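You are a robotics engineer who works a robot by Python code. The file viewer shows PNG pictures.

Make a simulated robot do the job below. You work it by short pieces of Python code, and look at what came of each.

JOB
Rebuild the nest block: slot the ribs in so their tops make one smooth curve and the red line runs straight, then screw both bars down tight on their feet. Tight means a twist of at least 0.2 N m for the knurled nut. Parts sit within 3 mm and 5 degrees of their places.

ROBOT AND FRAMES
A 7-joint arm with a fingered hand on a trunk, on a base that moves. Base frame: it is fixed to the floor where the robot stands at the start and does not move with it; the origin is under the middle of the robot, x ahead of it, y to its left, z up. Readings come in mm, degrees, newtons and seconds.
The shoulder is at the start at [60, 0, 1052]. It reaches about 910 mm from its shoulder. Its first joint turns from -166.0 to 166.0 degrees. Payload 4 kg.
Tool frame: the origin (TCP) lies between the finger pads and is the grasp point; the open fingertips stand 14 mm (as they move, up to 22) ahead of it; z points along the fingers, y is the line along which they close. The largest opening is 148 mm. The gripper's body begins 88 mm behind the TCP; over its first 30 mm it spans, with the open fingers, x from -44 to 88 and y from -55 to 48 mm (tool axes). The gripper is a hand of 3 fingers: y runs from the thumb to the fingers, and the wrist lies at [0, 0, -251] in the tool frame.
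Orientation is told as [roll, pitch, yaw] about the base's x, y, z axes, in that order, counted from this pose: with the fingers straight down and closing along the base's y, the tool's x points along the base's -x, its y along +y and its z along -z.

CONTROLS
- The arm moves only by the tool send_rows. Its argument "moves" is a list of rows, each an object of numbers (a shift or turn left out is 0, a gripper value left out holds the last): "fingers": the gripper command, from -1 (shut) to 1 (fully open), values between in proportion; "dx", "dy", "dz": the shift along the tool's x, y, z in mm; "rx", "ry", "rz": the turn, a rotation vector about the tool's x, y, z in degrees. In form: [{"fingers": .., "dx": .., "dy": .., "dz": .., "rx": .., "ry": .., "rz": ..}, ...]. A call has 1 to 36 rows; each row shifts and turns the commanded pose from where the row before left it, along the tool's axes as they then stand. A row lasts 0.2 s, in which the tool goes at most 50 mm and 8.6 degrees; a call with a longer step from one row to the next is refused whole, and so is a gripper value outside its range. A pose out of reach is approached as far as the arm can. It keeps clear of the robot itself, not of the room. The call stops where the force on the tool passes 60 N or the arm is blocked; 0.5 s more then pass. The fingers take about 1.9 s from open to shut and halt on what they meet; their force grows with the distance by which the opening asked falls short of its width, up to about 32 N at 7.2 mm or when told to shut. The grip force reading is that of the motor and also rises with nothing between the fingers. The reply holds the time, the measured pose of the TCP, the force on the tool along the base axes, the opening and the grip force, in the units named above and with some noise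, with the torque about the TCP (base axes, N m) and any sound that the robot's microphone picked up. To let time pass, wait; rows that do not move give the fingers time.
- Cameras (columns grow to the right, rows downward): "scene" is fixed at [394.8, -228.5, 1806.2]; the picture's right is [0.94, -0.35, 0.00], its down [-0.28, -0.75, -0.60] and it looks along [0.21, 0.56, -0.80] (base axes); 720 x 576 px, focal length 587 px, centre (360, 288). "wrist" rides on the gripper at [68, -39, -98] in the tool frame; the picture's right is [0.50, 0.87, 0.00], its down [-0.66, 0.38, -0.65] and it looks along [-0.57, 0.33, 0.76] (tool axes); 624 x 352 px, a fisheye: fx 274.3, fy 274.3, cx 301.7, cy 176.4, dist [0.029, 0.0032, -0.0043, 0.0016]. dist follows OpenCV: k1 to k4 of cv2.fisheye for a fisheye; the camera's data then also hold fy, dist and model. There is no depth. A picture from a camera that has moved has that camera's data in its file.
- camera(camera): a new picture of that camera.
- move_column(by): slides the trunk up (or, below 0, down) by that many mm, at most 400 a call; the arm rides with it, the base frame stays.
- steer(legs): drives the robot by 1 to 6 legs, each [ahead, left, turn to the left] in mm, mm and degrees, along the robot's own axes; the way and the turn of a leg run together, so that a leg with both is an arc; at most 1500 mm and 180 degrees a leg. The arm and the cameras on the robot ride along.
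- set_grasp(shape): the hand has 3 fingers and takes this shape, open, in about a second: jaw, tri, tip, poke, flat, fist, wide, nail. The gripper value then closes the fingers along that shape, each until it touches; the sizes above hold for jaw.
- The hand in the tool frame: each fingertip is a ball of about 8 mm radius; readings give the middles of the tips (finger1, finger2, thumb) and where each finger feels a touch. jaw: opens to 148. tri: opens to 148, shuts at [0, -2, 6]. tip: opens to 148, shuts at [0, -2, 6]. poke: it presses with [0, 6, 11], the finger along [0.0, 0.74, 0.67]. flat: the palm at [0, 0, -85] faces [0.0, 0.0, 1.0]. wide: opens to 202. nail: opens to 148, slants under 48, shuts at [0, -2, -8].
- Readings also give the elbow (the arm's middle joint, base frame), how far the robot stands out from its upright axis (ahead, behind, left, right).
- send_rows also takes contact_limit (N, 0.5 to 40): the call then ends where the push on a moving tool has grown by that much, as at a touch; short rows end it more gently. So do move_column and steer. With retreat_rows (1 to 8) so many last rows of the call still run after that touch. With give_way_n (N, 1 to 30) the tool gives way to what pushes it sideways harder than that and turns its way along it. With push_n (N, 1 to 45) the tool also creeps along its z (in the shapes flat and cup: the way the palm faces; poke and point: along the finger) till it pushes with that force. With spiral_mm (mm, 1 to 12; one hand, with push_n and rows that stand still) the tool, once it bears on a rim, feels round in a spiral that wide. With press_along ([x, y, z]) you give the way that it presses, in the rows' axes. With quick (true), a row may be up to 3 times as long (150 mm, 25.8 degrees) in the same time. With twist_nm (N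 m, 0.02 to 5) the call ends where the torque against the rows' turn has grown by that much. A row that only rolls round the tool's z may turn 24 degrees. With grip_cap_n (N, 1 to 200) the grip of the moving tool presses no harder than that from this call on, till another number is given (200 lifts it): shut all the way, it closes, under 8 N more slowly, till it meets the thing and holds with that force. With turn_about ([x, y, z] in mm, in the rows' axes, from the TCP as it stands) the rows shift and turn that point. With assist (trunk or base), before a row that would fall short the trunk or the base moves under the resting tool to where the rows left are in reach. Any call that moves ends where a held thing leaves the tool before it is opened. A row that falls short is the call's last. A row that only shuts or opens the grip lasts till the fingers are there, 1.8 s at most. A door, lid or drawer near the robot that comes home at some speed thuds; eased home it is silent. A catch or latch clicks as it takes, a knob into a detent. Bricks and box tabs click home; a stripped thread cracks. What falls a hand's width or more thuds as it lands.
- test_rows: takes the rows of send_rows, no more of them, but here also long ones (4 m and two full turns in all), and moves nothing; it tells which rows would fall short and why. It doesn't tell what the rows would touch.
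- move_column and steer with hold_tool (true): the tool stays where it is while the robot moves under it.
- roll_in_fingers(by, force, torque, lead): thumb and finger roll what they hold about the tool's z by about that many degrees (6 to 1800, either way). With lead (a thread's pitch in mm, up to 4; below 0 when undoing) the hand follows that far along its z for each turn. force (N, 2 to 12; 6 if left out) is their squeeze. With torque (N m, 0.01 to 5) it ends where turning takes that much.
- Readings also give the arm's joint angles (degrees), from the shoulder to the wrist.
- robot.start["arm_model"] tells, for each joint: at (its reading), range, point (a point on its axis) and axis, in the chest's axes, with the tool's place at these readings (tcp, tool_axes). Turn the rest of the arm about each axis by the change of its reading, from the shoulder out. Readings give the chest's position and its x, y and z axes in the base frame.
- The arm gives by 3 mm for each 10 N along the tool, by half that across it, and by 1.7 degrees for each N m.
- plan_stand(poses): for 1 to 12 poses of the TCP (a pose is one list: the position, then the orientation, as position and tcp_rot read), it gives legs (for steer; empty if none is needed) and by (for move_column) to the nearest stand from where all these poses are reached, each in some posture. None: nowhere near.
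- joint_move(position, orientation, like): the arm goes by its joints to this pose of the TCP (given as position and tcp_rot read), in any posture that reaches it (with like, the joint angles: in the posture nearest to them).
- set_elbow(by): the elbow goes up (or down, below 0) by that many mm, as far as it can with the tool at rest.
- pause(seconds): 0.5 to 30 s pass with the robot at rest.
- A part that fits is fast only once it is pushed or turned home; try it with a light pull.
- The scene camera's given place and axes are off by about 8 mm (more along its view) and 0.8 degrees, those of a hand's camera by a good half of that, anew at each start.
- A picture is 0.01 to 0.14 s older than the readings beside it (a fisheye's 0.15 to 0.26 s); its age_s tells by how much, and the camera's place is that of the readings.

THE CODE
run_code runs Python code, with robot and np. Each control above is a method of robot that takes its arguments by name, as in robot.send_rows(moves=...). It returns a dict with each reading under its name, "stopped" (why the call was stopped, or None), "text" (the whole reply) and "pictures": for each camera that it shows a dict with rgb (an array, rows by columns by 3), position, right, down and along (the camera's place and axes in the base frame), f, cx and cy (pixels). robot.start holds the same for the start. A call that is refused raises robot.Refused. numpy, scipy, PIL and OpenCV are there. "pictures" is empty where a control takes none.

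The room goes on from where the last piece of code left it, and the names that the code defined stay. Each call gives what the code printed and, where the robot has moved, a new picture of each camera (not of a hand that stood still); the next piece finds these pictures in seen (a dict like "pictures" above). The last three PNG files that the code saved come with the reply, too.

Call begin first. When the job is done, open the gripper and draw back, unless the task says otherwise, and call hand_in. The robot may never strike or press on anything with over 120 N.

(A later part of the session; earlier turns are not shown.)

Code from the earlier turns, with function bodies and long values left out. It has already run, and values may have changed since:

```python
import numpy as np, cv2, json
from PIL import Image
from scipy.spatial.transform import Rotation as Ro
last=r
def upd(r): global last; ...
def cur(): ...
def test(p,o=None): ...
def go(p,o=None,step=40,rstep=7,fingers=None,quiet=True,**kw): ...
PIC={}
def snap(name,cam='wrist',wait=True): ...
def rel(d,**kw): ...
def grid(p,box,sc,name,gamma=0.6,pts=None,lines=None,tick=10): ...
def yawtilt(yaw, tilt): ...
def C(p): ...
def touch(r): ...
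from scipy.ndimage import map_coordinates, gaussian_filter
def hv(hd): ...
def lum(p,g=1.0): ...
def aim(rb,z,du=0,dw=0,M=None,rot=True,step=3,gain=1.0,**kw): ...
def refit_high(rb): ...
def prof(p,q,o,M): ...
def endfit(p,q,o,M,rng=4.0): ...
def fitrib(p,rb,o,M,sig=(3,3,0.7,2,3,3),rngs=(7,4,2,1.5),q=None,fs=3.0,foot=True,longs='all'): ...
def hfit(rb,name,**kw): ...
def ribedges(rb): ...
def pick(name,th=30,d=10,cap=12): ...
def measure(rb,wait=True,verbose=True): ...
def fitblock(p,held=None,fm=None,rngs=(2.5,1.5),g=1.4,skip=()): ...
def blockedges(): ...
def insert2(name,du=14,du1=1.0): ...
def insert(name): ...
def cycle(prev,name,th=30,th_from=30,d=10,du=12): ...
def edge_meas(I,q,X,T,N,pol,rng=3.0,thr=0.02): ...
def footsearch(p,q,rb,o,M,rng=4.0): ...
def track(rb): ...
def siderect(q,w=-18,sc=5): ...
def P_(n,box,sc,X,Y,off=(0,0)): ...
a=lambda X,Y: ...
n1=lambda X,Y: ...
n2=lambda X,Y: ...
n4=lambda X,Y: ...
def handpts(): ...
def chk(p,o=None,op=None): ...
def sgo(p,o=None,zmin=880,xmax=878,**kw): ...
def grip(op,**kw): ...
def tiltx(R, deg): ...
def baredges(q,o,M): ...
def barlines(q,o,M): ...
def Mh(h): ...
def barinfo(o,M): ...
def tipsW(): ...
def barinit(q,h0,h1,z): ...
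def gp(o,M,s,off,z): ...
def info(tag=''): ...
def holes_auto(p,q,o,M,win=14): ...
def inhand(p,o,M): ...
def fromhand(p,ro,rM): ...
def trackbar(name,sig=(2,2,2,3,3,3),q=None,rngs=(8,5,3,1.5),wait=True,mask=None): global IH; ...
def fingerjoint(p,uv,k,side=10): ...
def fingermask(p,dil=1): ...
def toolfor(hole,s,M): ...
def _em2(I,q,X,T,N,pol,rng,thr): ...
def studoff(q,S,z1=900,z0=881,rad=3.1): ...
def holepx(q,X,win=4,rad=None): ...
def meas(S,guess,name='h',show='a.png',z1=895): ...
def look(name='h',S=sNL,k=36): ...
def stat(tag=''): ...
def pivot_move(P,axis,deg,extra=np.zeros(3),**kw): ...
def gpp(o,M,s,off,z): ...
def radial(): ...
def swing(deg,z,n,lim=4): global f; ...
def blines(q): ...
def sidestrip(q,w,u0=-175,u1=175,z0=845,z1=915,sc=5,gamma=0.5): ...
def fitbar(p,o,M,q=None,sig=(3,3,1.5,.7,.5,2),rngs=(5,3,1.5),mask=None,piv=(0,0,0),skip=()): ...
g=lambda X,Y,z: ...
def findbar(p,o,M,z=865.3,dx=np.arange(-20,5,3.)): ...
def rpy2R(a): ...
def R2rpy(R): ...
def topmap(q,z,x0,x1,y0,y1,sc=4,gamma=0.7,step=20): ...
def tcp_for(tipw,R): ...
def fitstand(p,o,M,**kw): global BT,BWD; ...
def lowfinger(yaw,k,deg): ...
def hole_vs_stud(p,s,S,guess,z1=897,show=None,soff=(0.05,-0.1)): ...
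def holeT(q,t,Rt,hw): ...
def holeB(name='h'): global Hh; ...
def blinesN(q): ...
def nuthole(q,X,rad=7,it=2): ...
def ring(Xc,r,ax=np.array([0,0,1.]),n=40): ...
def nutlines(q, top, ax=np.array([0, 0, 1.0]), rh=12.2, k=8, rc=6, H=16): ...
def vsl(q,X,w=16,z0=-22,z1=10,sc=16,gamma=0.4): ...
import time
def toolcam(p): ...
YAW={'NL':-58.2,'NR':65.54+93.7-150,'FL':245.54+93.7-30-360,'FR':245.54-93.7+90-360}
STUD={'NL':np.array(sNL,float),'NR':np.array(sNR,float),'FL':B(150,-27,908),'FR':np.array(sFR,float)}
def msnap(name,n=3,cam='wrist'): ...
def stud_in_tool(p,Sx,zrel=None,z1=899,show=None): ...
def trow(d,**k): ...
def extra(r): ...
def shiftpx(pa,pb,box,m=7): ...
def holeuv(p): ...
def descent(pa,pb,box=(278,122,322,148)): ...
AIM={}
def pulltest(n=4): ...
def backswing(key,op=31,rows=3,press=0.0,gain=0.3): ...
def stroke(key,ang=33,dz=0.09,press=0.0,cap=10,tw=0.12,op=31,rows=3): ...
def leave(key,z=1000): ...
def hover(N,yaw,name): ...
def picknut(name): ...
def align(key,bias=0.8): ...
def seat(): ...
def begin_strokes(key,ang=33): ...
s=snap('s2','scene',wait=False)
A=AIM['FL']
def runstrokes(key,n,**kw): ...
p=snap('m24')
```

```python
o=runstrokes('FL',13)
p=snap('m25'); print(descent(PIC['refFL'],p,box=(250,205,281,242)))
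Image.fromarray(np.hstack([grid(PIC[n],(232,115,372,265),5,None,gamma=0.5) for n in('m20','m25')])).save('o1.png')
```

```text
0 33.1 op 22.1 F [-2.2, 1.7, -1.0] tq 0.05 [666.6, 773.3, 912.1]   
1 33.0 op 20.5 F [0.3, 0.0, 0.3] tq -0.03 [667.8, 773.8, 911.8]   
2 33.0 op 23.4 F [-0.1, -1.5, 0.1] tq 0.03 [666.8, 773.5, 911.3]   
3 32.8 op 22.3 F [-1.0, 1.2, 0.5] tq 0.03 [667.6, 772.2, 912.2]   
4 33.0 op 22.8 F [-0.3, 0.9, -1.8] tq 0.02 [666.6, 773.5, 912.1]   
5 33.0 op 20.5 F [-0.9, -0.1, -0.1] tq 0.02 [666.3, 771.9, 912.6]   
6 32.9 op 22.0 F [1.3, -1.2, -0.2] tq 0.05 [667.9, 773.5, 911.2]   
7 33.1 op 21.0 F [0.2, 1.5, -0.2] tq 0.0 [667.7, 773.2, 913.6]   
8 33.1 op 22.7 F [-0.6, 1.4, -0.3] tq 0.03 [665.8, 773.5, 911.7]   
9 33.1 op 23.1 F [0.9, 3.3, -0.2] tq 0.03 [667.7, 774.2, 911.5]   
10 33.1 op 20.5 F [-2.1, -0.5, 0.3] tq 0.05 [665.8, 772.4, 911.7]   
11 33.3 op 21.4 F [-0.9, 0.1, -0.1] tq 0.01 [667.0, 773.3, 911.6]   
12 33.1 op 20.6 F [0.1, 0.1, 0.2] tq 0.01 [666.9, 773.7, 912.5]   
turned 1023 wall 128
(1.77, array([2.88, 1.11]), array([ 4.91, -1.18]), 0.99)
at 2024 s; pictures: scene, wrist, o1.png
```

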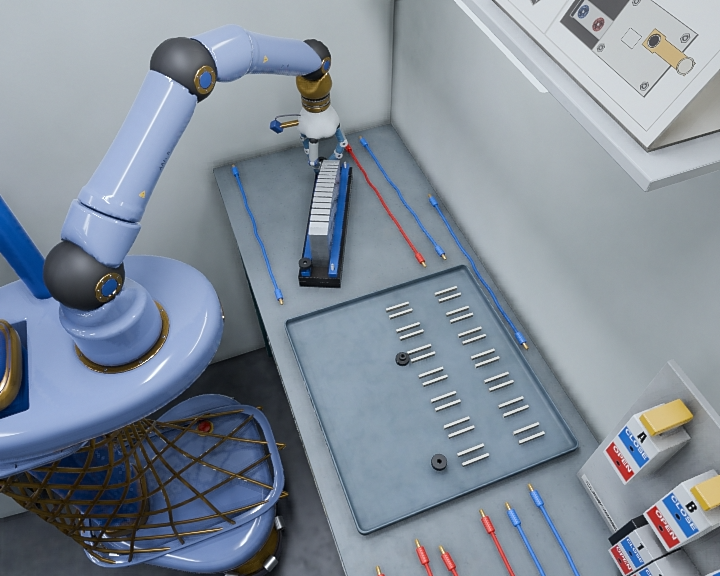

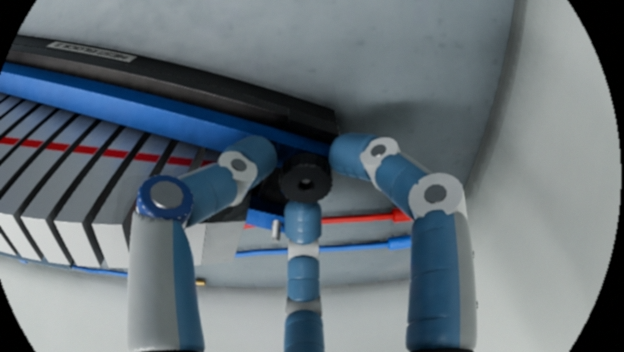

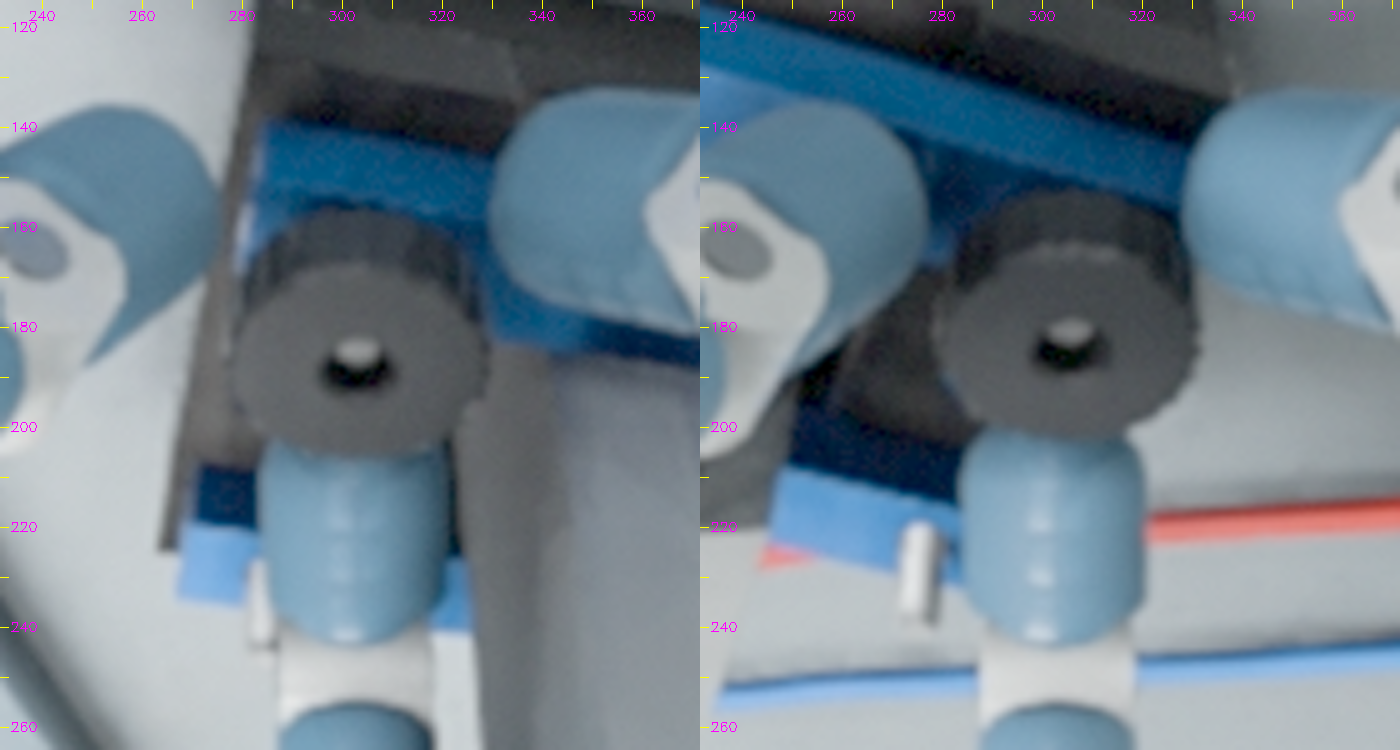

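```python
leave('FL',z=965)
Rv=yawtilt(-30,30); P1=STUD['FL']-62*hv(0); P1[2]=965
grip(60)
print(test(P1,Rv)); sgo(P1,Rv,zmin=935)
P1[2]=905; print(test(P1,Rv),chk(P1,Rv)); r=go(P1,Rv,step=12,contact_limit=3)
p=snap('v1'); q=C(p); print(q['position'],last['joint angles'])
X=np.r_[STUD['FL'][:2],908]; d=X-q['position']; print('elev',np.degrees(np.arctan2(-d[2],np.hypot(*d[:2]))))
Image.fromarray(vsl(q,X,w=24,z0=-36,z1=12,sc=16)).save('o1.png')
```

```text
every row is in reach
fingertips at the last pose, as now bent (base frame): [[592.0, 807.0, 949.0], [641.0, 775.0, 978.0], [591.0, 742.0, 949.0]]
every row is in reach
fingertips at the last pose, as now bent (base frame): [[592.0, 807.0, 890.0], [641.0, 774.0, 919.0], [592.0, 741.0, 890.0]] (np.float64(881.3327296850393), np.float64(650.0204154560191))
go [604.05 774.17 905.  ] err [ 2.15 -2.27  1.7 ] 0.4
[481.14 774.11 945.17] [-70.1, 38.7, -25.5, 108.7, -26.3, 18.2, 15.9]
elev 11.36647902930566
at 2033 s; pictures: scene, wrist, o1.png
```

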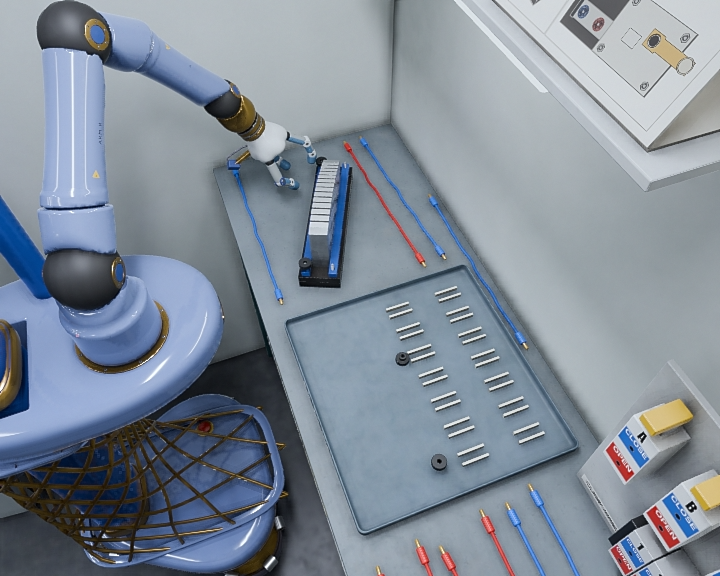

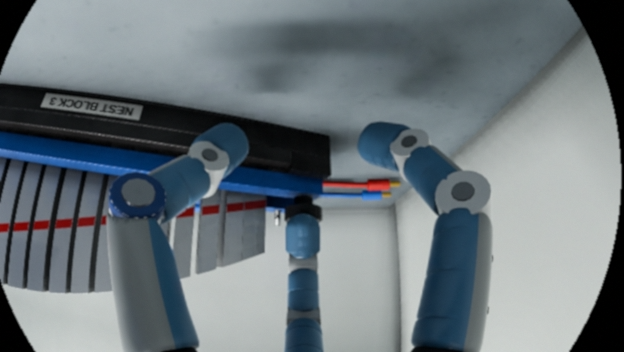

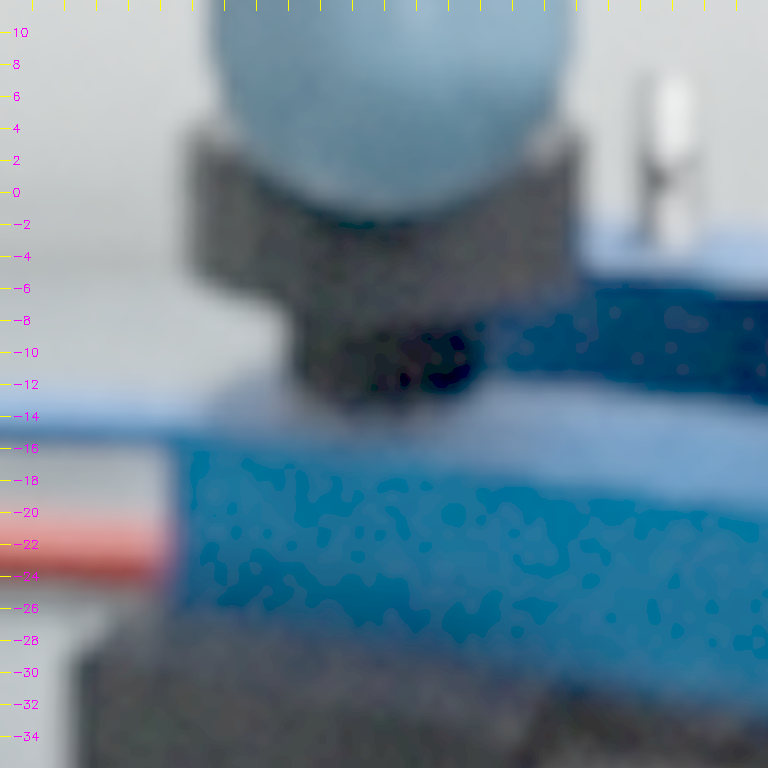

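```python
def enter(key,ang=33,zhi=965):
    A=AIM[key]; Rm=rpy2R([0,0,YAW[key]]); P=A['p'].copy()
    grip(36); sgo([P[0],P[1],zhi],Rm,zmin=zhi-32)
    r=go([P[0],P[1],P[2]+22],Rm,step=10,contact_limit=3)
    if r['stopped']: raise Exception('touch')
    for i in range(3):
        t=cur()[0]; e=P+[0,0,22]-t
        if np.linalg.norm(e[:2])<1.3: break
        rel([e[0]*.8,e[1]*.8,0]); upd(robot.pause(seconds=0.5))
    r=go(P,Rm,step=6,contact_limit=2.5)
    if r['stopped']: raise Exception('touch')
    grip(31); r=upd(robot.send_rows(moves=[dict(rz=-ang/8)]*4,contact_limit=2)); print(r['stopped'],r['position'],r['tcp_rot'],touch(r))
    upd(robot.pause(seconds=0.5)); e=P-cur()[0]
    if np.linalg.norm(e)>1.5: rel(e*0.7)
    p=snap('en'); print('hole',nuthole(toolcam(p),(0,0,2)),last['position'])
t,Rc=cur(); go([t[0],t[1],968],Rc,step=15)
enter('FL')
o=runstrokes('FL',12)
p=snap('m26')
Image.fromarray(np.hstack([grid(PIC[n],(232,115,372,265),5,None,gamma=0.5) for n in('en','m26')])).save('o1.png')
```

```text
go [606.3 772.2 968. ] err [-3.5  1.5  0.1] 0.2
go [667.  773.1 965. ] err [ 2.9  0.7 -1.4] 0.15
None [667.1, 773.4, 911.5] [-0.1, 0.1, -34.4] []
hole [-2.73  2.7   2.  ] [667.3, 773.3, 911.5]
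0 33.1 op 20.1 F [0.2, 0.8, 0.1] tq 0.04 [666.9, 773.6, 911.1]   
1 33.2 op 20.8 F [2.0, 1.8, -1.6] tq 0.07 [666.6, 774.0, 910.3]   
2 33.1 op 20.7 F [-0.1, 3.3, -0.2] tq 0.03 [666.1, 772.9, 912.3]   
3 33.2 op 22.0 F [-0.6, -1.6, 0.8] tq 0.09 [666.8, 773.6, 910.7]   
4 32.9 op 22.1 F [-0.1, 0.3, -2.4] tq 0.01 [667.3, 772.7, 910.9]   
5 32.7 op 19.4 F [-2.4, 0.6, -0.4] tq 0.06 [666.6, 771.3, 912.3]   
6 32.7 op 19.8 F [-0.8, -0.8, -2.1] tq 0.02 [667.4, 773.3, 911.3]   
7 32.9 op 23.2 F [1.0, 2.9, -0.2] tq 0.02 [666.9, 773.5, 911.2]   
8 33.1 op 22.5 F [-0.9, -0.6, 0.1] tq 0.04 [667.0, 773.6, 911.5]   
9 33.1 op 22.1 F [0.0, -0.5, -0.4] tq 0.04 [667.2, 774.0, 911.1]   
10 33.0 op 24.1 F [0.2, 1.7, -0.6] tq 0.04 [665.6, 773.6, 911.9]   
11 33.1 op 21.6 F [-0.4, 1.6, 0.1] tq 0.03 [665.6, 773.2, 911.7]   
turned 1419 wall 123
at 2101 s; pictures: scene, wrist, o1.png
```

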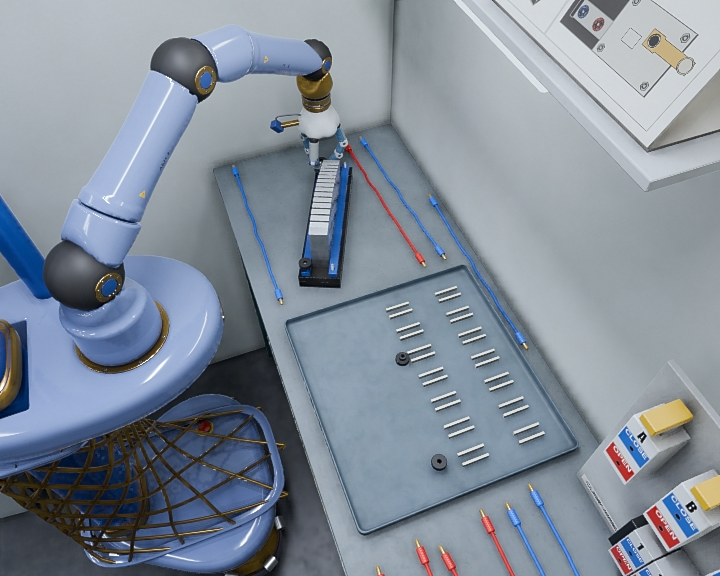

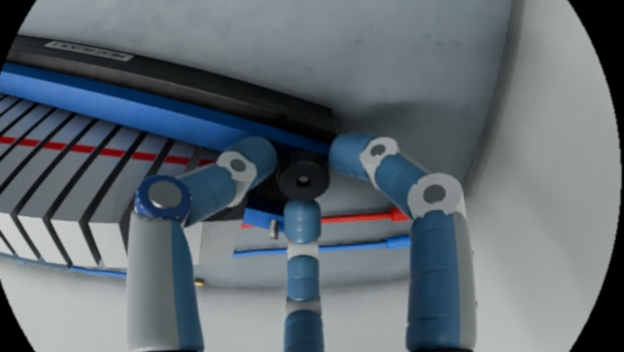

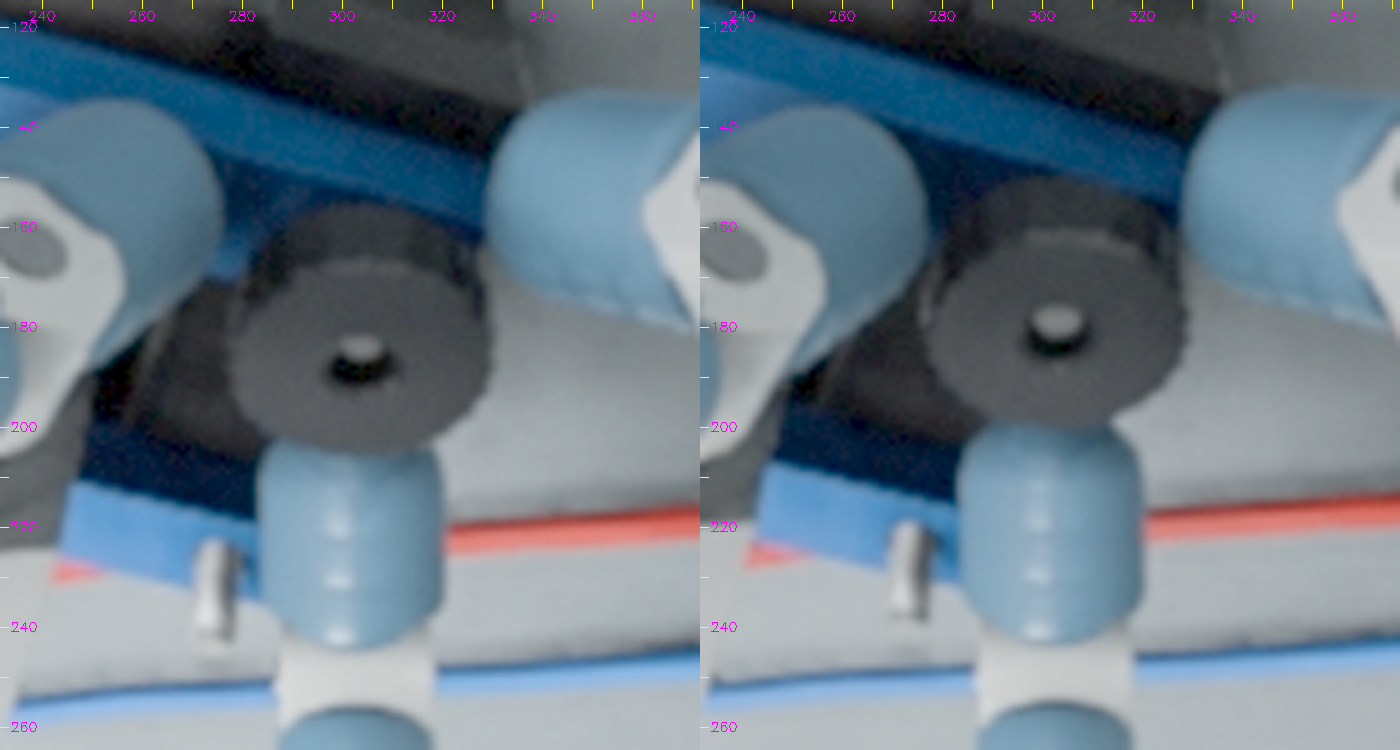

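```python
AIM['FL']['zmin']=911.3
o=runstrokes('FL',11)
p=snap('m27')
def sideview(key,heading,name,back=62,lat=0,z=903,tilt=30,zhi=965):
    Rv=yawtilt(heading-30,tilt); P1=STUD[key]-back*hv(heading)+lat*hv(heading+90); P1[2]=zhi
    grip(70); sgo(P1,Rv,zmin=zhi-36); P1[2]=z; r=go(P1,Rv,step=12,contact_limit=3)
    p=snap(name); q=C(p); X=np.r_[STUD[key][:2],908]; d=X-q['position']; print('elev',np.degrees(np.arctan2(-d[2],np.hypot(*d[:2]))),np.linalg.norm(d))
    im=vsl(q,X,w=24,z0=-36,z1=12,sc=16)
    t,Rc=cur(); go([t[0],t[1],zhi],Rc,step=15); return im
leave('FL',z=965)
im=sideview('FL',0,'v2',back=50,z=910,lat=6)
Image.fromarray(np.hstack([im,cv2.resize(grid(PIC['m27'],(262,140,342,220),8,None,gamma=0.5),(768,768))])).save('o1.png')
```

```text
0 33.4 op 20.5 F [-0.8, -0.8, 0.6] tq 0.03 [669.2, 774.0, 911.5]   
1 32.7 op 20.9 F [-1.8, 2.3, -1.7] tq 0.01 [667.9, 773.0, 912.9]   
2 33.1 op 22.0 F [-1.2, 0.1, 0.8] tq 0.0 [666.3, 771.9, 912.1]   
3 33.3 op 21.8 F [-2.0, -1.2, 0.1] tq 0.04 [666.8, 771.2, 912.3]   
4 33.4 op 21.1 F [0.4, -0.2, 1.4] tq 0.04 [667.2, 773.3, 911.6]   
5 33.1 op 20.4 F [0.5, 1.8, 0.1] tq 0.03 [667.3, 774.5, 912.8]   
6 33.1 op 22.7 F [0.0, 0.0, 0.7] tq 0.05 [666.8, 772.9, 913.0]   
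7 33.0 op 22.2 F [-0.7, -1.2, 0.6] tq 0.08 [666.8, 773.0, 912.9]   
8 33.0 op 20.3 F [-0.7, 0.6, 0.3] tq 0.09 [667.1, 771.8, 910.5]   
9 32.7 op 21.8 F [-3.5, 0.2, -0.3] tq 0.13 [666.9, 774.1, 910.5]   
10 32.8 op 21.0 F [-1.0, 1.1, -0.3] tq 0.12 [667.0, 773.6, 911.9] ['stopped in row 3: the torque grew by the amount asked; the commanded pose is now the measured one']  stopped in row 3: the torque grew by the amount asked; the commanded pose is now the measured one
guard
turned 1783 wall 101
go [667.2 771.6 937. ] err [-0.3 -2.   2.5] 0.12
go [667.2 771.6 965. ] err [-1.3  2.5 -1.7] 0.06
elev 13.397596061737866 179.93658925712796
go [616.  779.3 965. ] err [ 0.3  0.6 -3. ] 0.11
at 2160 s; pictures: scene, wrist, o1.png
```

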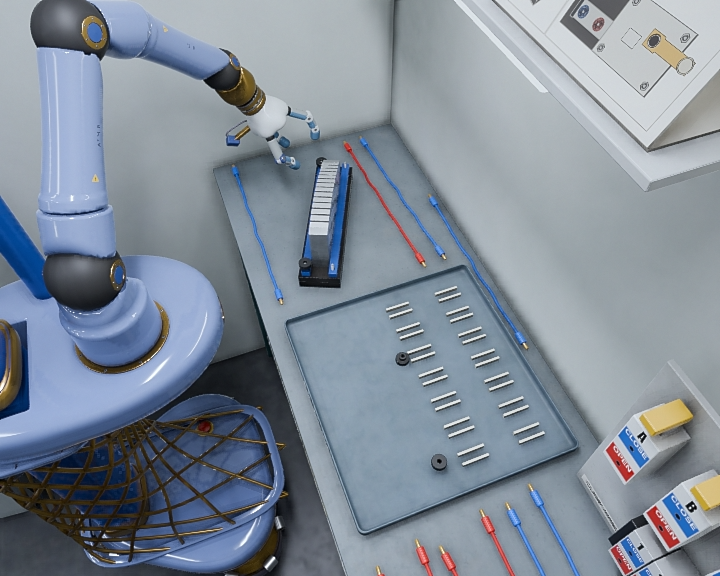

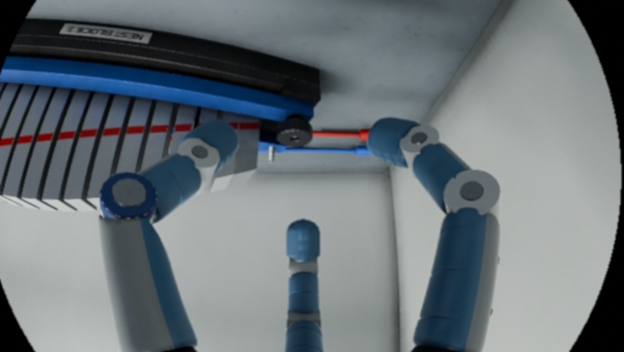

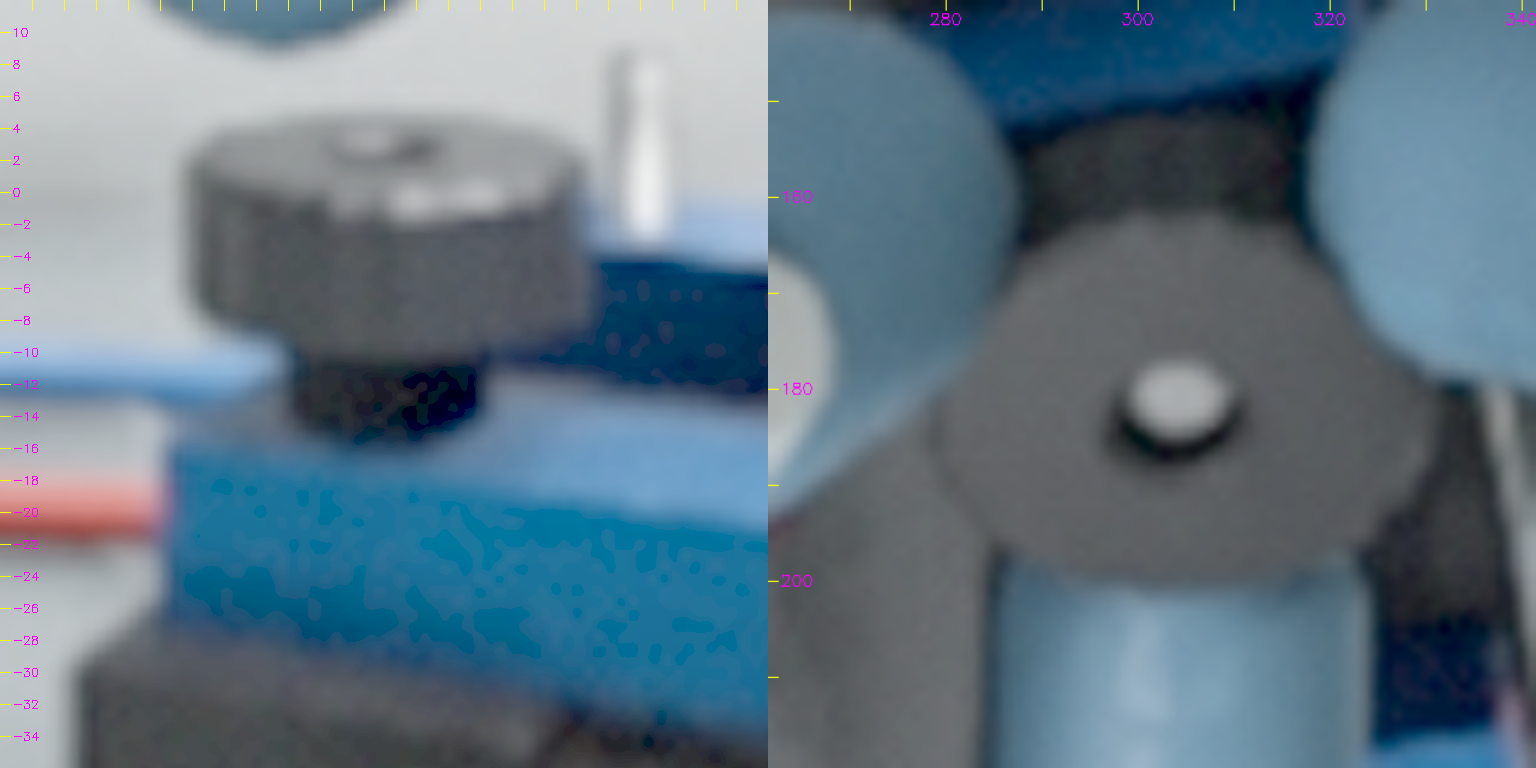

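```python
s=snap('s3','scene',wait=False)
print(shiftpx(PIC['s2'],s,(298,268,313,279),m=3))
A=AIM['NL']; A['zmin']=911.0; A['p'][2]=911.5
sgo([610,760,1015],[0,0,-50],zmin=930)
sgo([543,500,1012],[0,0,YAW['NL']],zmin=985)
enter('NL',zhi=1000)
o=runstrokes('NL',11)
p=snap('m28')
Image.fromarray(np.hstack([grid(PIC[n],(232,115,372,265),5,None,gamma=0.5) for n in('en','m28')])).save('o1.png')
Image.fromarray(np.hstack([grid(PIC[n],(285,245,350,295),8,None,gamma=0.7) for n in('s2','s3')])).save('o2.png')
```

```text
(array([-0.02,  0.02]), np.float32(0.9665832))
go [ 610.  760. 1015.] err [-0.5  0.3  3.5] 0.22
go [ 543.  500. 1012.] err [ 3.6 -1.7  1.4] 0.17
go [543.2 500.6 933.5] err [-2.6 -0.7 -1.8] 0.36
None [542.1, 501.5, 911.4] [-0.1, 0.2, -41.7] []
hole [-3.1   1.66  2.  ] [543.0, 501.7, 909.8]
0 32.9 op 20.9 F [-2.5, 0.1, -0.1] tq 0.04 [543.4, 501.4, 909.5]   
1 33.0 op 23.2 F [-1.0, 0.0, 1.2] tq 0.05 [541.8, 499.4, 910.4]   
2 33.2 op 19.8 F [-1.4, -2.6, 0.5] tq 0.07 [543.0, 499.5, 912.8]   
3 32.8 op 21.8 F [-0.8, -1.8, 0.4] tq 0.06 [543.1, 500.9, 911.2]   
4 33.0 op 21.5 F [-2.1, -1.1, 1.1] tq 0.02 [543.2, 500.2, 911.1]   
5 33.1 op 18.9 F [-2.8, -2.3, -0.2] tq 0.05 [544.4, 498.6, 910.5]   
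6 32.8 op 20.2 F [-0.6, -0.4, 0.3] tq 0.06 [542.7, 500.1, 910.8]   
7 32.7 op 21.8 F [-0.7, -0.1, -0.6] tq 0.09 [543.4, 499.3, 911.1]   
8 32.7 op 21.5 F [0.7, -1.3, 0.0] tq 0.08 [543.2, 501.3, 910.4]   
9 33.0 op 20.2 F [-0.2, -0.8, 0.5] tq 0.05 [543.2, 501.0, 911.7]   
10 33.0 op 22.9 F [0.1, -1.2, 1.1] tq 0.1 [543.8, 500.8, 911.6]   
turned 1386 wall 87
at 2225 s; pictures: scene, wrist, o1.png, o2.png
```

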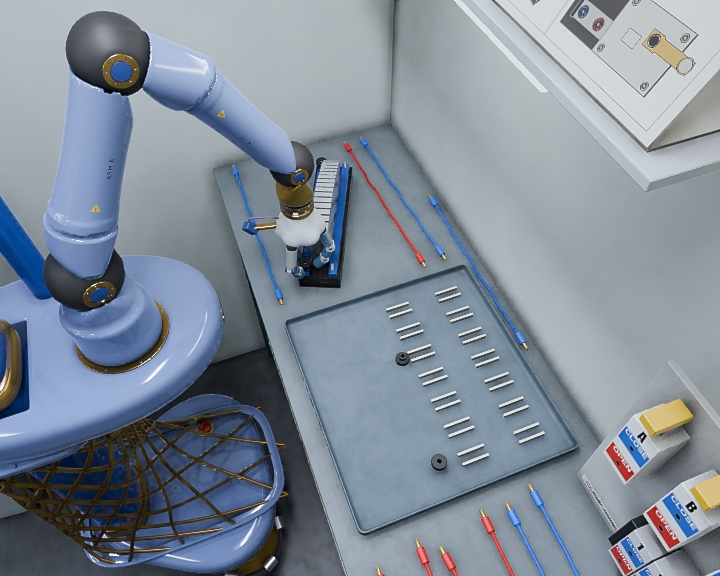

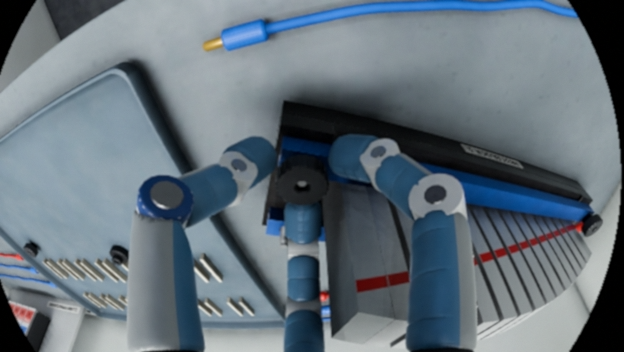

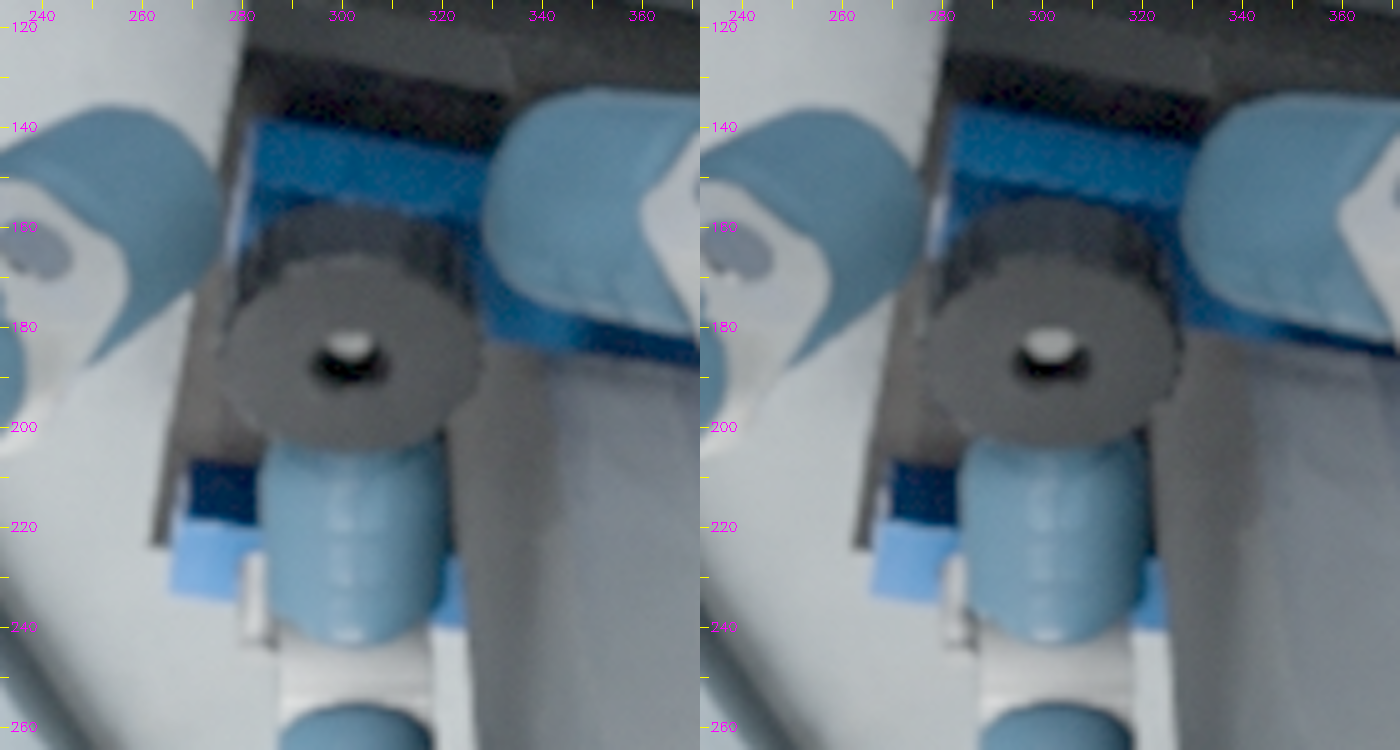

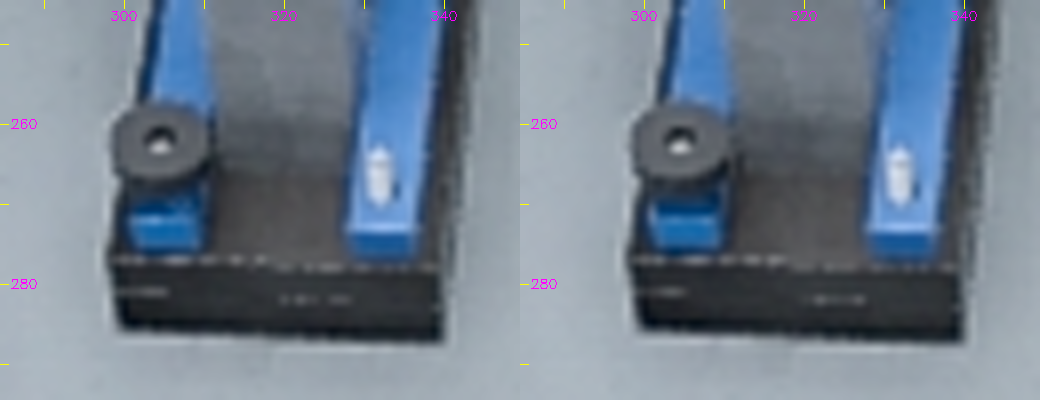

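```python
def tipdepth(p,show=False):
    I=p['rgb'].astype(float).mean(-1); G=cv2.GaussianBlur(I,(0,0),1.0)
    sub=G[172:200,292:314]; j,i=np.unravel_index(sub.argmin(),sub.shape); j+=172; i+=292
    sub=G[j-9:j,i-5:i+6]; a,b=np.unravel_index(sub.argmax(),sub.shape); i2=b+i-5
    v=np.arange(j-26,j+22,0.1); pr=np.mean([map_coordinates(I,[v,np.full(v.shape,i2+k)],order=3) for k in(-1,0,1)],0)
    top=np.median(pr[(v>j+6)&(v<j+11)]); k0=np.argmin(np.where(abs(v-j)<3,pr,999)); kb=np.argmax(np.where((v<j)&(v>j-9),pr,0))
    e1=v[kb+np.argmax(pr[kb:]<0.5*(pr[kb]+pr[k0]))]; e2=v[k0+np.argmax(pr[k0:]>0.5*(top+pr[k0]))]
    e0=v[kb-np.argmax(pr[kb::-1]<0.5*(pr[kb]+top))]
    return dict(bright=round(e1-e0,2),dark=round(e2-e1,2),peak=round(pr[kb]),top=round(top))
for n in('m19','m20','en','m28','m24','m25','m26','m27'): print(n,tipdepth(PIC[n]))
Image.fromarray(np.hstack([grid(PIC[n],(288,168,318,200),8,None,gamma=0.5,tick=0) for n in('m20','en','m28','m25','m26','m27')])).save('o1.png')
```

```text
m19 {'bright': np.float64(3.2), 'dark': np.float64(7.5), 'peak': 74, 'top': 36}
m20 {'bright': np.float64(4.5), 'dark': np.float64(6.1), 'peak': 86, 'top': 35}
en {'bright': np.float64(4.1), 'dark': np.float64(6.3), 'peak': 91, 'top': 33}
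m28 {'bright': np.float64(5.6), 'dark': np.float64(4.9), 'peak': 92, 'top': 29}
m24 {'bright': np.float64(2.8), 'dark': np.float64(8.0), 'peak': 43, 'top': 33}
m25 {'bright': np.float64(4.0), 'dark': np.float64(6.2), 'peak': 63, 'top': 33}
m26 {'bright': np.float64(5.0), 'dark': np.float64(5.1), 'peak': 66, 'top': 31}
m27 {'bright': np.float64(6.6), 'dark': np.float64(4.3), 'peak': 117, 'top': 38}
at 2225 s; pictures: o1.png
```

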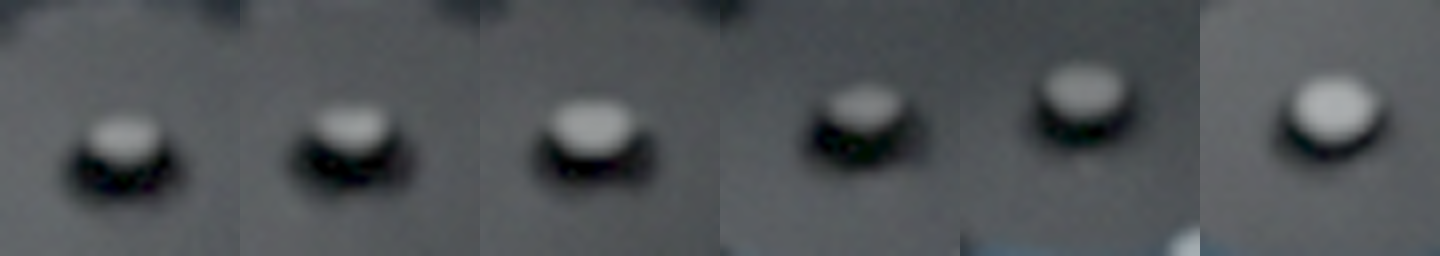

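```python
o=runstrokes('NL',11)
print(info(''))
p=snap('m29'); print(tipdepth(p))
```

```text
0 32.8 op 21.6 F [0.4, 0.4, -0.4] tq 0.04 [543.2, 500.9, 910.9]   
1 33.0 op 20.0 F [-0.9, -2.1, -1.2] tq 0.1 [545.0, 500.2, 912.6]   
2 33.0 op 20.9 F [0.1, -1.1, 0.4] tq 0.14 [541.7, 499.6, 910.6]   
3 32.7 op 20.7 F [-1.1, -0.5, 0.7] tq 0.1 [542.5, 501.0, 910.3]   
4 33.1 op 23.2 F [2.1, 3.2, 1.4] tq 0.15 [543.1, 501.6, 910.0]   
5 33.0 op 22.2 F [-1.4, 4.0, 0.2] tq 0.12 [543.0, 501.6, 912.5]   
6 32.6 op 22.3 F [0.3, 3.3, 0.4] tq 0.15 [543.3, 500.6, 909.4] ['stopped in row 3: the torque grew by the amount asked; the commanded pose is now the measured one']  stopped in row 3: the torque grew by the amount asked; the commanded pose is now the measured one
guard
turned 1616 wall 63
 op 22.3 gf 10.0 [[15.2, 10.4, 6.4], [-15.9, 7.6, 5.2], [0.0, -18.2, 5.0]] ['mean force: [0.06, 3.63, 0.81]', 'touch: [[10.4, 7.8, 6.3], [-12.0, 5.1, 5.3], [0.5, -12.8, 4.9]]'] tq [0.02, -0.03, 0.17] [543.3, 500.9, 909.4]
None
{'bright': np.float64(5.9), 'dark': np.float64(5.2), 'peak': 120, 'top': 37}
at 2256 s; pictures: scene, wrist
```

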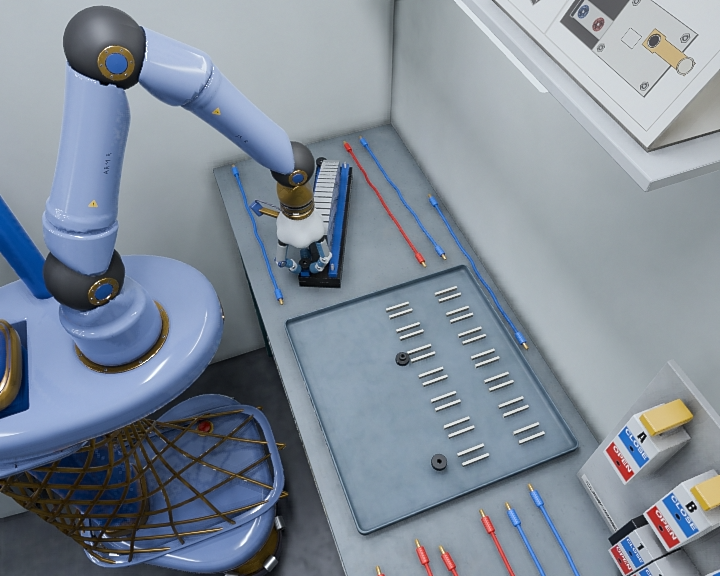

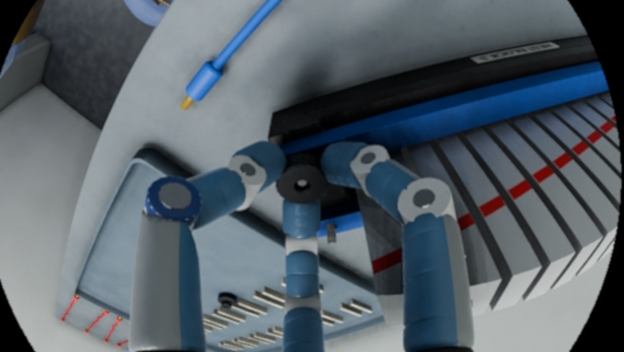

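```python
def tqz(n=6):
    v=[upd(robot.pause(seconds=0.5))['torque'][2] for _ in range(n)]; return float(np.mean(v)),float(np.std(v))
def tighten(key,cap=24,tw=0.26,ang=32,step=2.0):
    A=AIM[key]; upd(robot.pause(seconds=0.5)); e=A['p']-cur()[0]
    if np.linalg.norm(e)>1.2: rel(np.clip(e*0.7,-2,2))
    t0=tqz(3)[0]
    r1=upd(robot.send_rows(moves=[dict(fingers=-1)],grip_cap_n=cap)); r1=upd(robot.pause(seconds=0.6)); y0=rpy2R(r1['tcp_rot'])
    print('closed',r1['position'],r1['opening'],r1['gripper_force'],r1['fingertips'],touch(r1),'zero',round(t0,3))
    n=int(ang/step)
    r2=upd(robot.send_rows(moves=[dict(rz=step)]*n,twist_nm=tw))
    d=np.degrees(Ro.from_matrix(y0.T@rpy2R(r2['tcp_rot'])).as_rotvec()[2]); A['turn']+=d
    m,s=tqz(5); print('turned',round(d,1),'tq',r2['torque'][2],'mean',round(m,3),round(s,3),last['position'],last['opening'],last['gripper_force'],last['fingertips'],touch(last),extra(r2))
    return m,d,r2
def relax(key,back=6):
    # open first, so that the nut is not turned back
    return backswing(key,gain=0.5)
AIM['NL']['p'][2]=910.6
print(relax('NL'))
m,d,r2=tighten('NL')
p=snap('m30'); print(tipdepth(p)); grid(p,(232,115,372,265),5,'o1.png',gamma=0.5)
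```

```text
([543.4, 500.6, 911.4], [0.0, 0.3, -41.7], [], [])
closed [543.6, 501.2, 910.9] 21.3 24.3 [[15.1, 9.2, 4.8], [-15.3, 9.0, 5.8], [0.1, -16.1, 5.3]] ['mean force: [0.87, 0.95, -0.39]', 'touch: [[11.4, 6.5, 5.6], [-10.8, 6.2, 6.2], [0.2, -11.3, 5.3]]'] zero 0.0
turned 31.3 tq 0.17 mean 0.128 0.032 [543.6, 501.2, 910.8] 21.7 23.8 [[15.1, 9.2, 4.8], [-14.3, 8.0, 5.6], [0.1, -16.1, 5.3]] ['mean force: [-0.7, 0.14, 0.14]', 'touch: [[11.2, 7.7, 5.5], [-10.7, 5.6, 6.6], [-0.5, -13.6, 5.3]]'] []
{'bright': np.float64(6.1), 'dark': np.float64(5.1), 'peak': 106, 'top': 31}
at 2270 s; pictures: scene, wrist, o1.png
```

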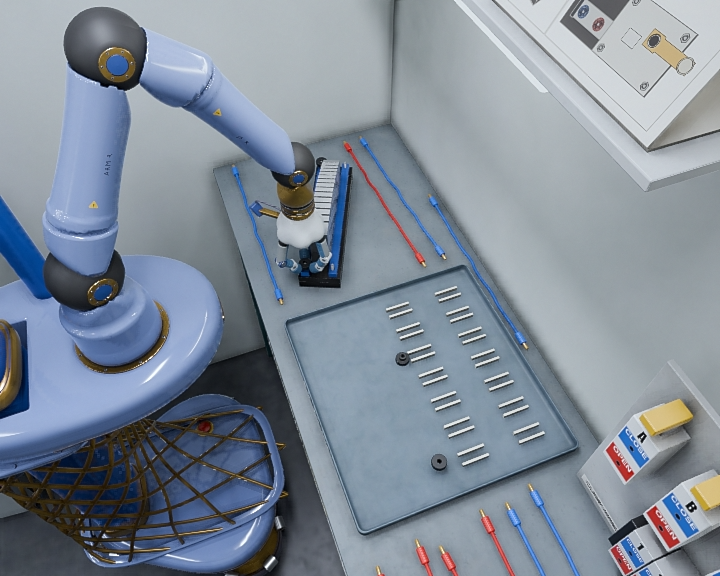

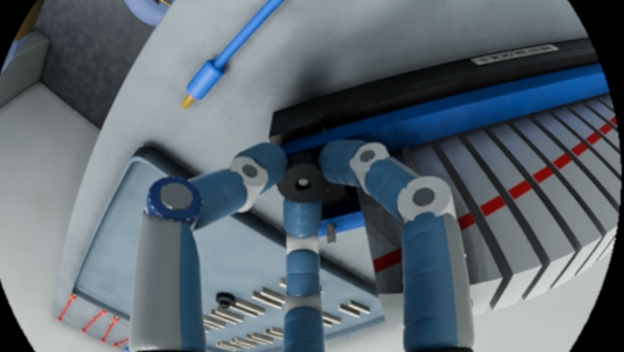

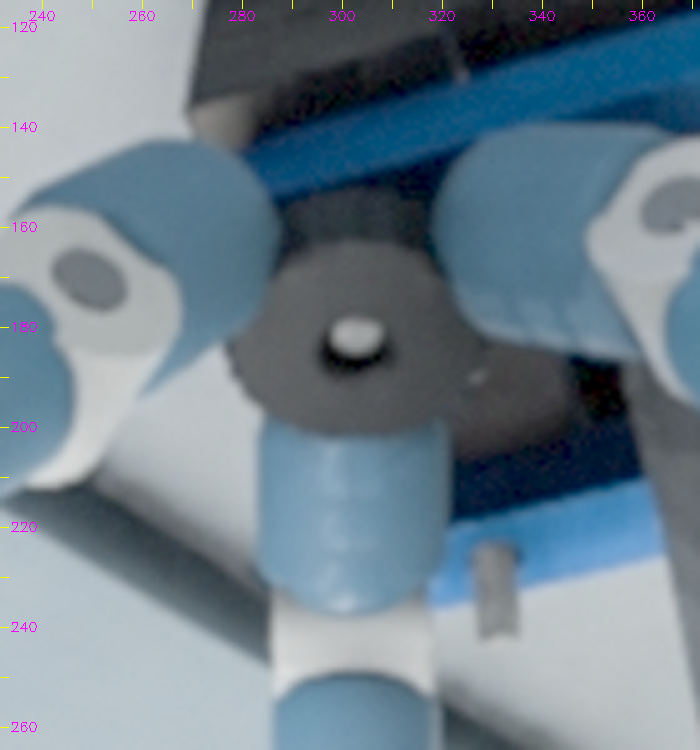

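```python
def firm(key,n,goal=0.27,cap=26,tw=0.32,step=4.0):
    for i in range(n):
        if last['gripper_force']>3: b=relax(key); 
        else: b=None
        if b and b[2]: print('touch on backswing',b); break
        m,d,r2=tighten(key,cap=cap,tw=tw,step=step)
        if r2['stopped'] or m>goal or last['opening']<17: break
    print('total',round(AIM[key]['turn']))
firm('NL',4)
p=snap('m31'); print(tipdepth(p)); grid(p,(232,115,372,265),5,'o1.png',gamma=0.5)
```

```text
closed [544.1, 500.5, 909.7] 23.7 18.1 [[14.9, 9.0, 5.6], [-15.4, 8.0, 5.5], [0.3, -17.8, 5.1]] ['mean force: [0.26, 0.42, 0.15]', 'touch: [[11.0, 5.2, 4.5], [-10.6, 6.3, 5.4], [0.3, -12.8, 5.2]]'] zero 0.0
turned 31.5 tq 0.3 mean 0.378 0.094 [547.0, 502.4, 909.9] 24.5 25.9 [[8.9, 10.7, 4.1], [-12.2, 10.2, 4.1], [0.3, -21.6, 5.4]] ['mean force: [4.21, 4.0, 0.02]', 'touch: [[8.2, 9.0, 2.8], [-10.4, 5.9, 4.2], [-0.8, -16.6, 5.2]]'] []
total 1679
{'bright': np.float64(6.3), 'dark': np.float64(5.5), 'peak': 120, 'top': 37}
at 2282 s; pictures: scene, wrist, o1.png
```

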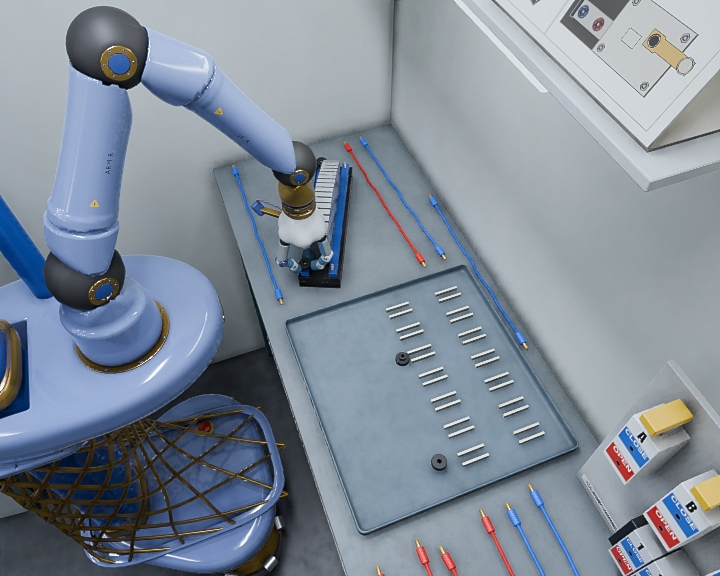

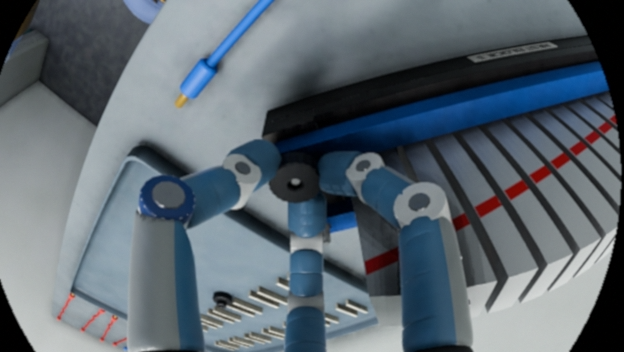

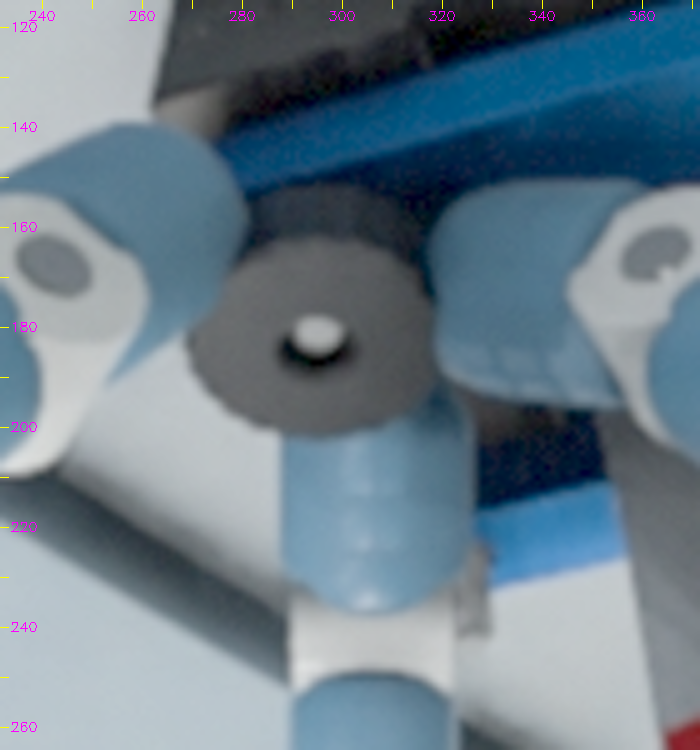

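```python
for i in range(3):
    r=upd(robot.pause(seconds=0.5)); print(r['torque'],r['force'],r['position'],r['tcp_rot'],r['fingertips'],touch(r),extra(r))
grip(33); info('open')
p=snap('m32'); print(tipdepth(p),last['position'],last['tcp_rot'])
print(backswing('NL',gain=0.6)); info('')
p=snap('m33'); print(tipdepth(p))
Image.fromarray(np.hstack([grid(PIC[n],(232,115,372,265),5,None,gamma=0.5) for n in('m32','m33')])).save('o1.png')
```

```text
[0.04, 0.04, 0.18] [4.9, 2.9, -0.4] [547.3, 502.3, 910.0] [-0.2, 0.2, -73.8] [[9.8, 9.7, 3.5], [-12.0, 8.5, 4.4], [0.3, -21.6, 5.4]] ['mean force: [5.06, 3.23, 0.08]', 'touch: [[8.0, 8.4, 4.0], [-9.0, 4.6, 3.9], [0.1, -15.2, 4.8]]'] []
[0.05, 0.0, 0.1] [5.7, 3.0, 0.0] [547.4, 502.2, 910.1] [-0.2, 0.3, -73.8] [[9.8, 9.7, 3.5], [-12.0, 8.5, 4.4], [0.3, -21.6, 5.4]] ['mean force: [5.52, 3.16, 0.18]', 'touch: [[8.5, 7.4, 4.1], [-8.7, 5.5, 3.6], [0.5, -15.8, 4.9]]'] []
[0.05, 0.0, 0.06] [5.2, 3.0, -0.6] [547.5, 502.1, 910.1] [-0.2, 0.3, -73.9] [[11.1, 10.7, 3.9], [-12.0, 8.5, 4.4], [0.3, -21.6, 5.4]] ['mean force: [5.3, 2.94, 0.14]', 'touch: [[9.0, 6.8, 4.2], [-8.5, 4.7, 4.0], [-0.4, -17.0, 5.2]]'] []
open op 29.5 gf 0.0 [[15.2, 10.9, 4.9], [-15.8, 10.4, 5.1], [-0.2, -23.5, 5.0]] ['mean force: [-1.25, -0.47, -0.19]', 'touch: [-, -, [0.6, -17.1, 5.4]]'] tq [0.01, 0.0, 0.0] [548.1, 500.8, 909.9]
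{'bright': np.float64(6.2), 'dark': np.float64(5.5), 'peak': 127, 'top': 44} [547.9, 500.7, 909.9] [-0.2, 0.3, -73.9]
([543.5, 500.9, 910.3], [0.0, 0.2, -41.9], ['touch: [[8.9, 8.9, 5.1], [-10.9, 5.9, 5.2], [0.1, -12.6, 3.7]]'], [])
 op 28.1 gf 0.0 [[14.6, 11.4, 5.4], [-15.0, 10.3, 5.1], [-0.2, -20.8, 4.7]] ['mean force: [2.39, 1.4, -0.69]', 'touch: [[10.5, 7.9, 4.5], [-8.5, 7.2, 4.7], [-0.8, -15.0, 5.3]]'] tq [0.03, -0.01, -0.03] [544.5, 500.8, 910.1]
{'bright': np.float64(6.2), 'dark': np.float64(4.4), 'peak': 104, 'top': 32}
at 2290 s; pictures: scene, wrist, o1.png
```

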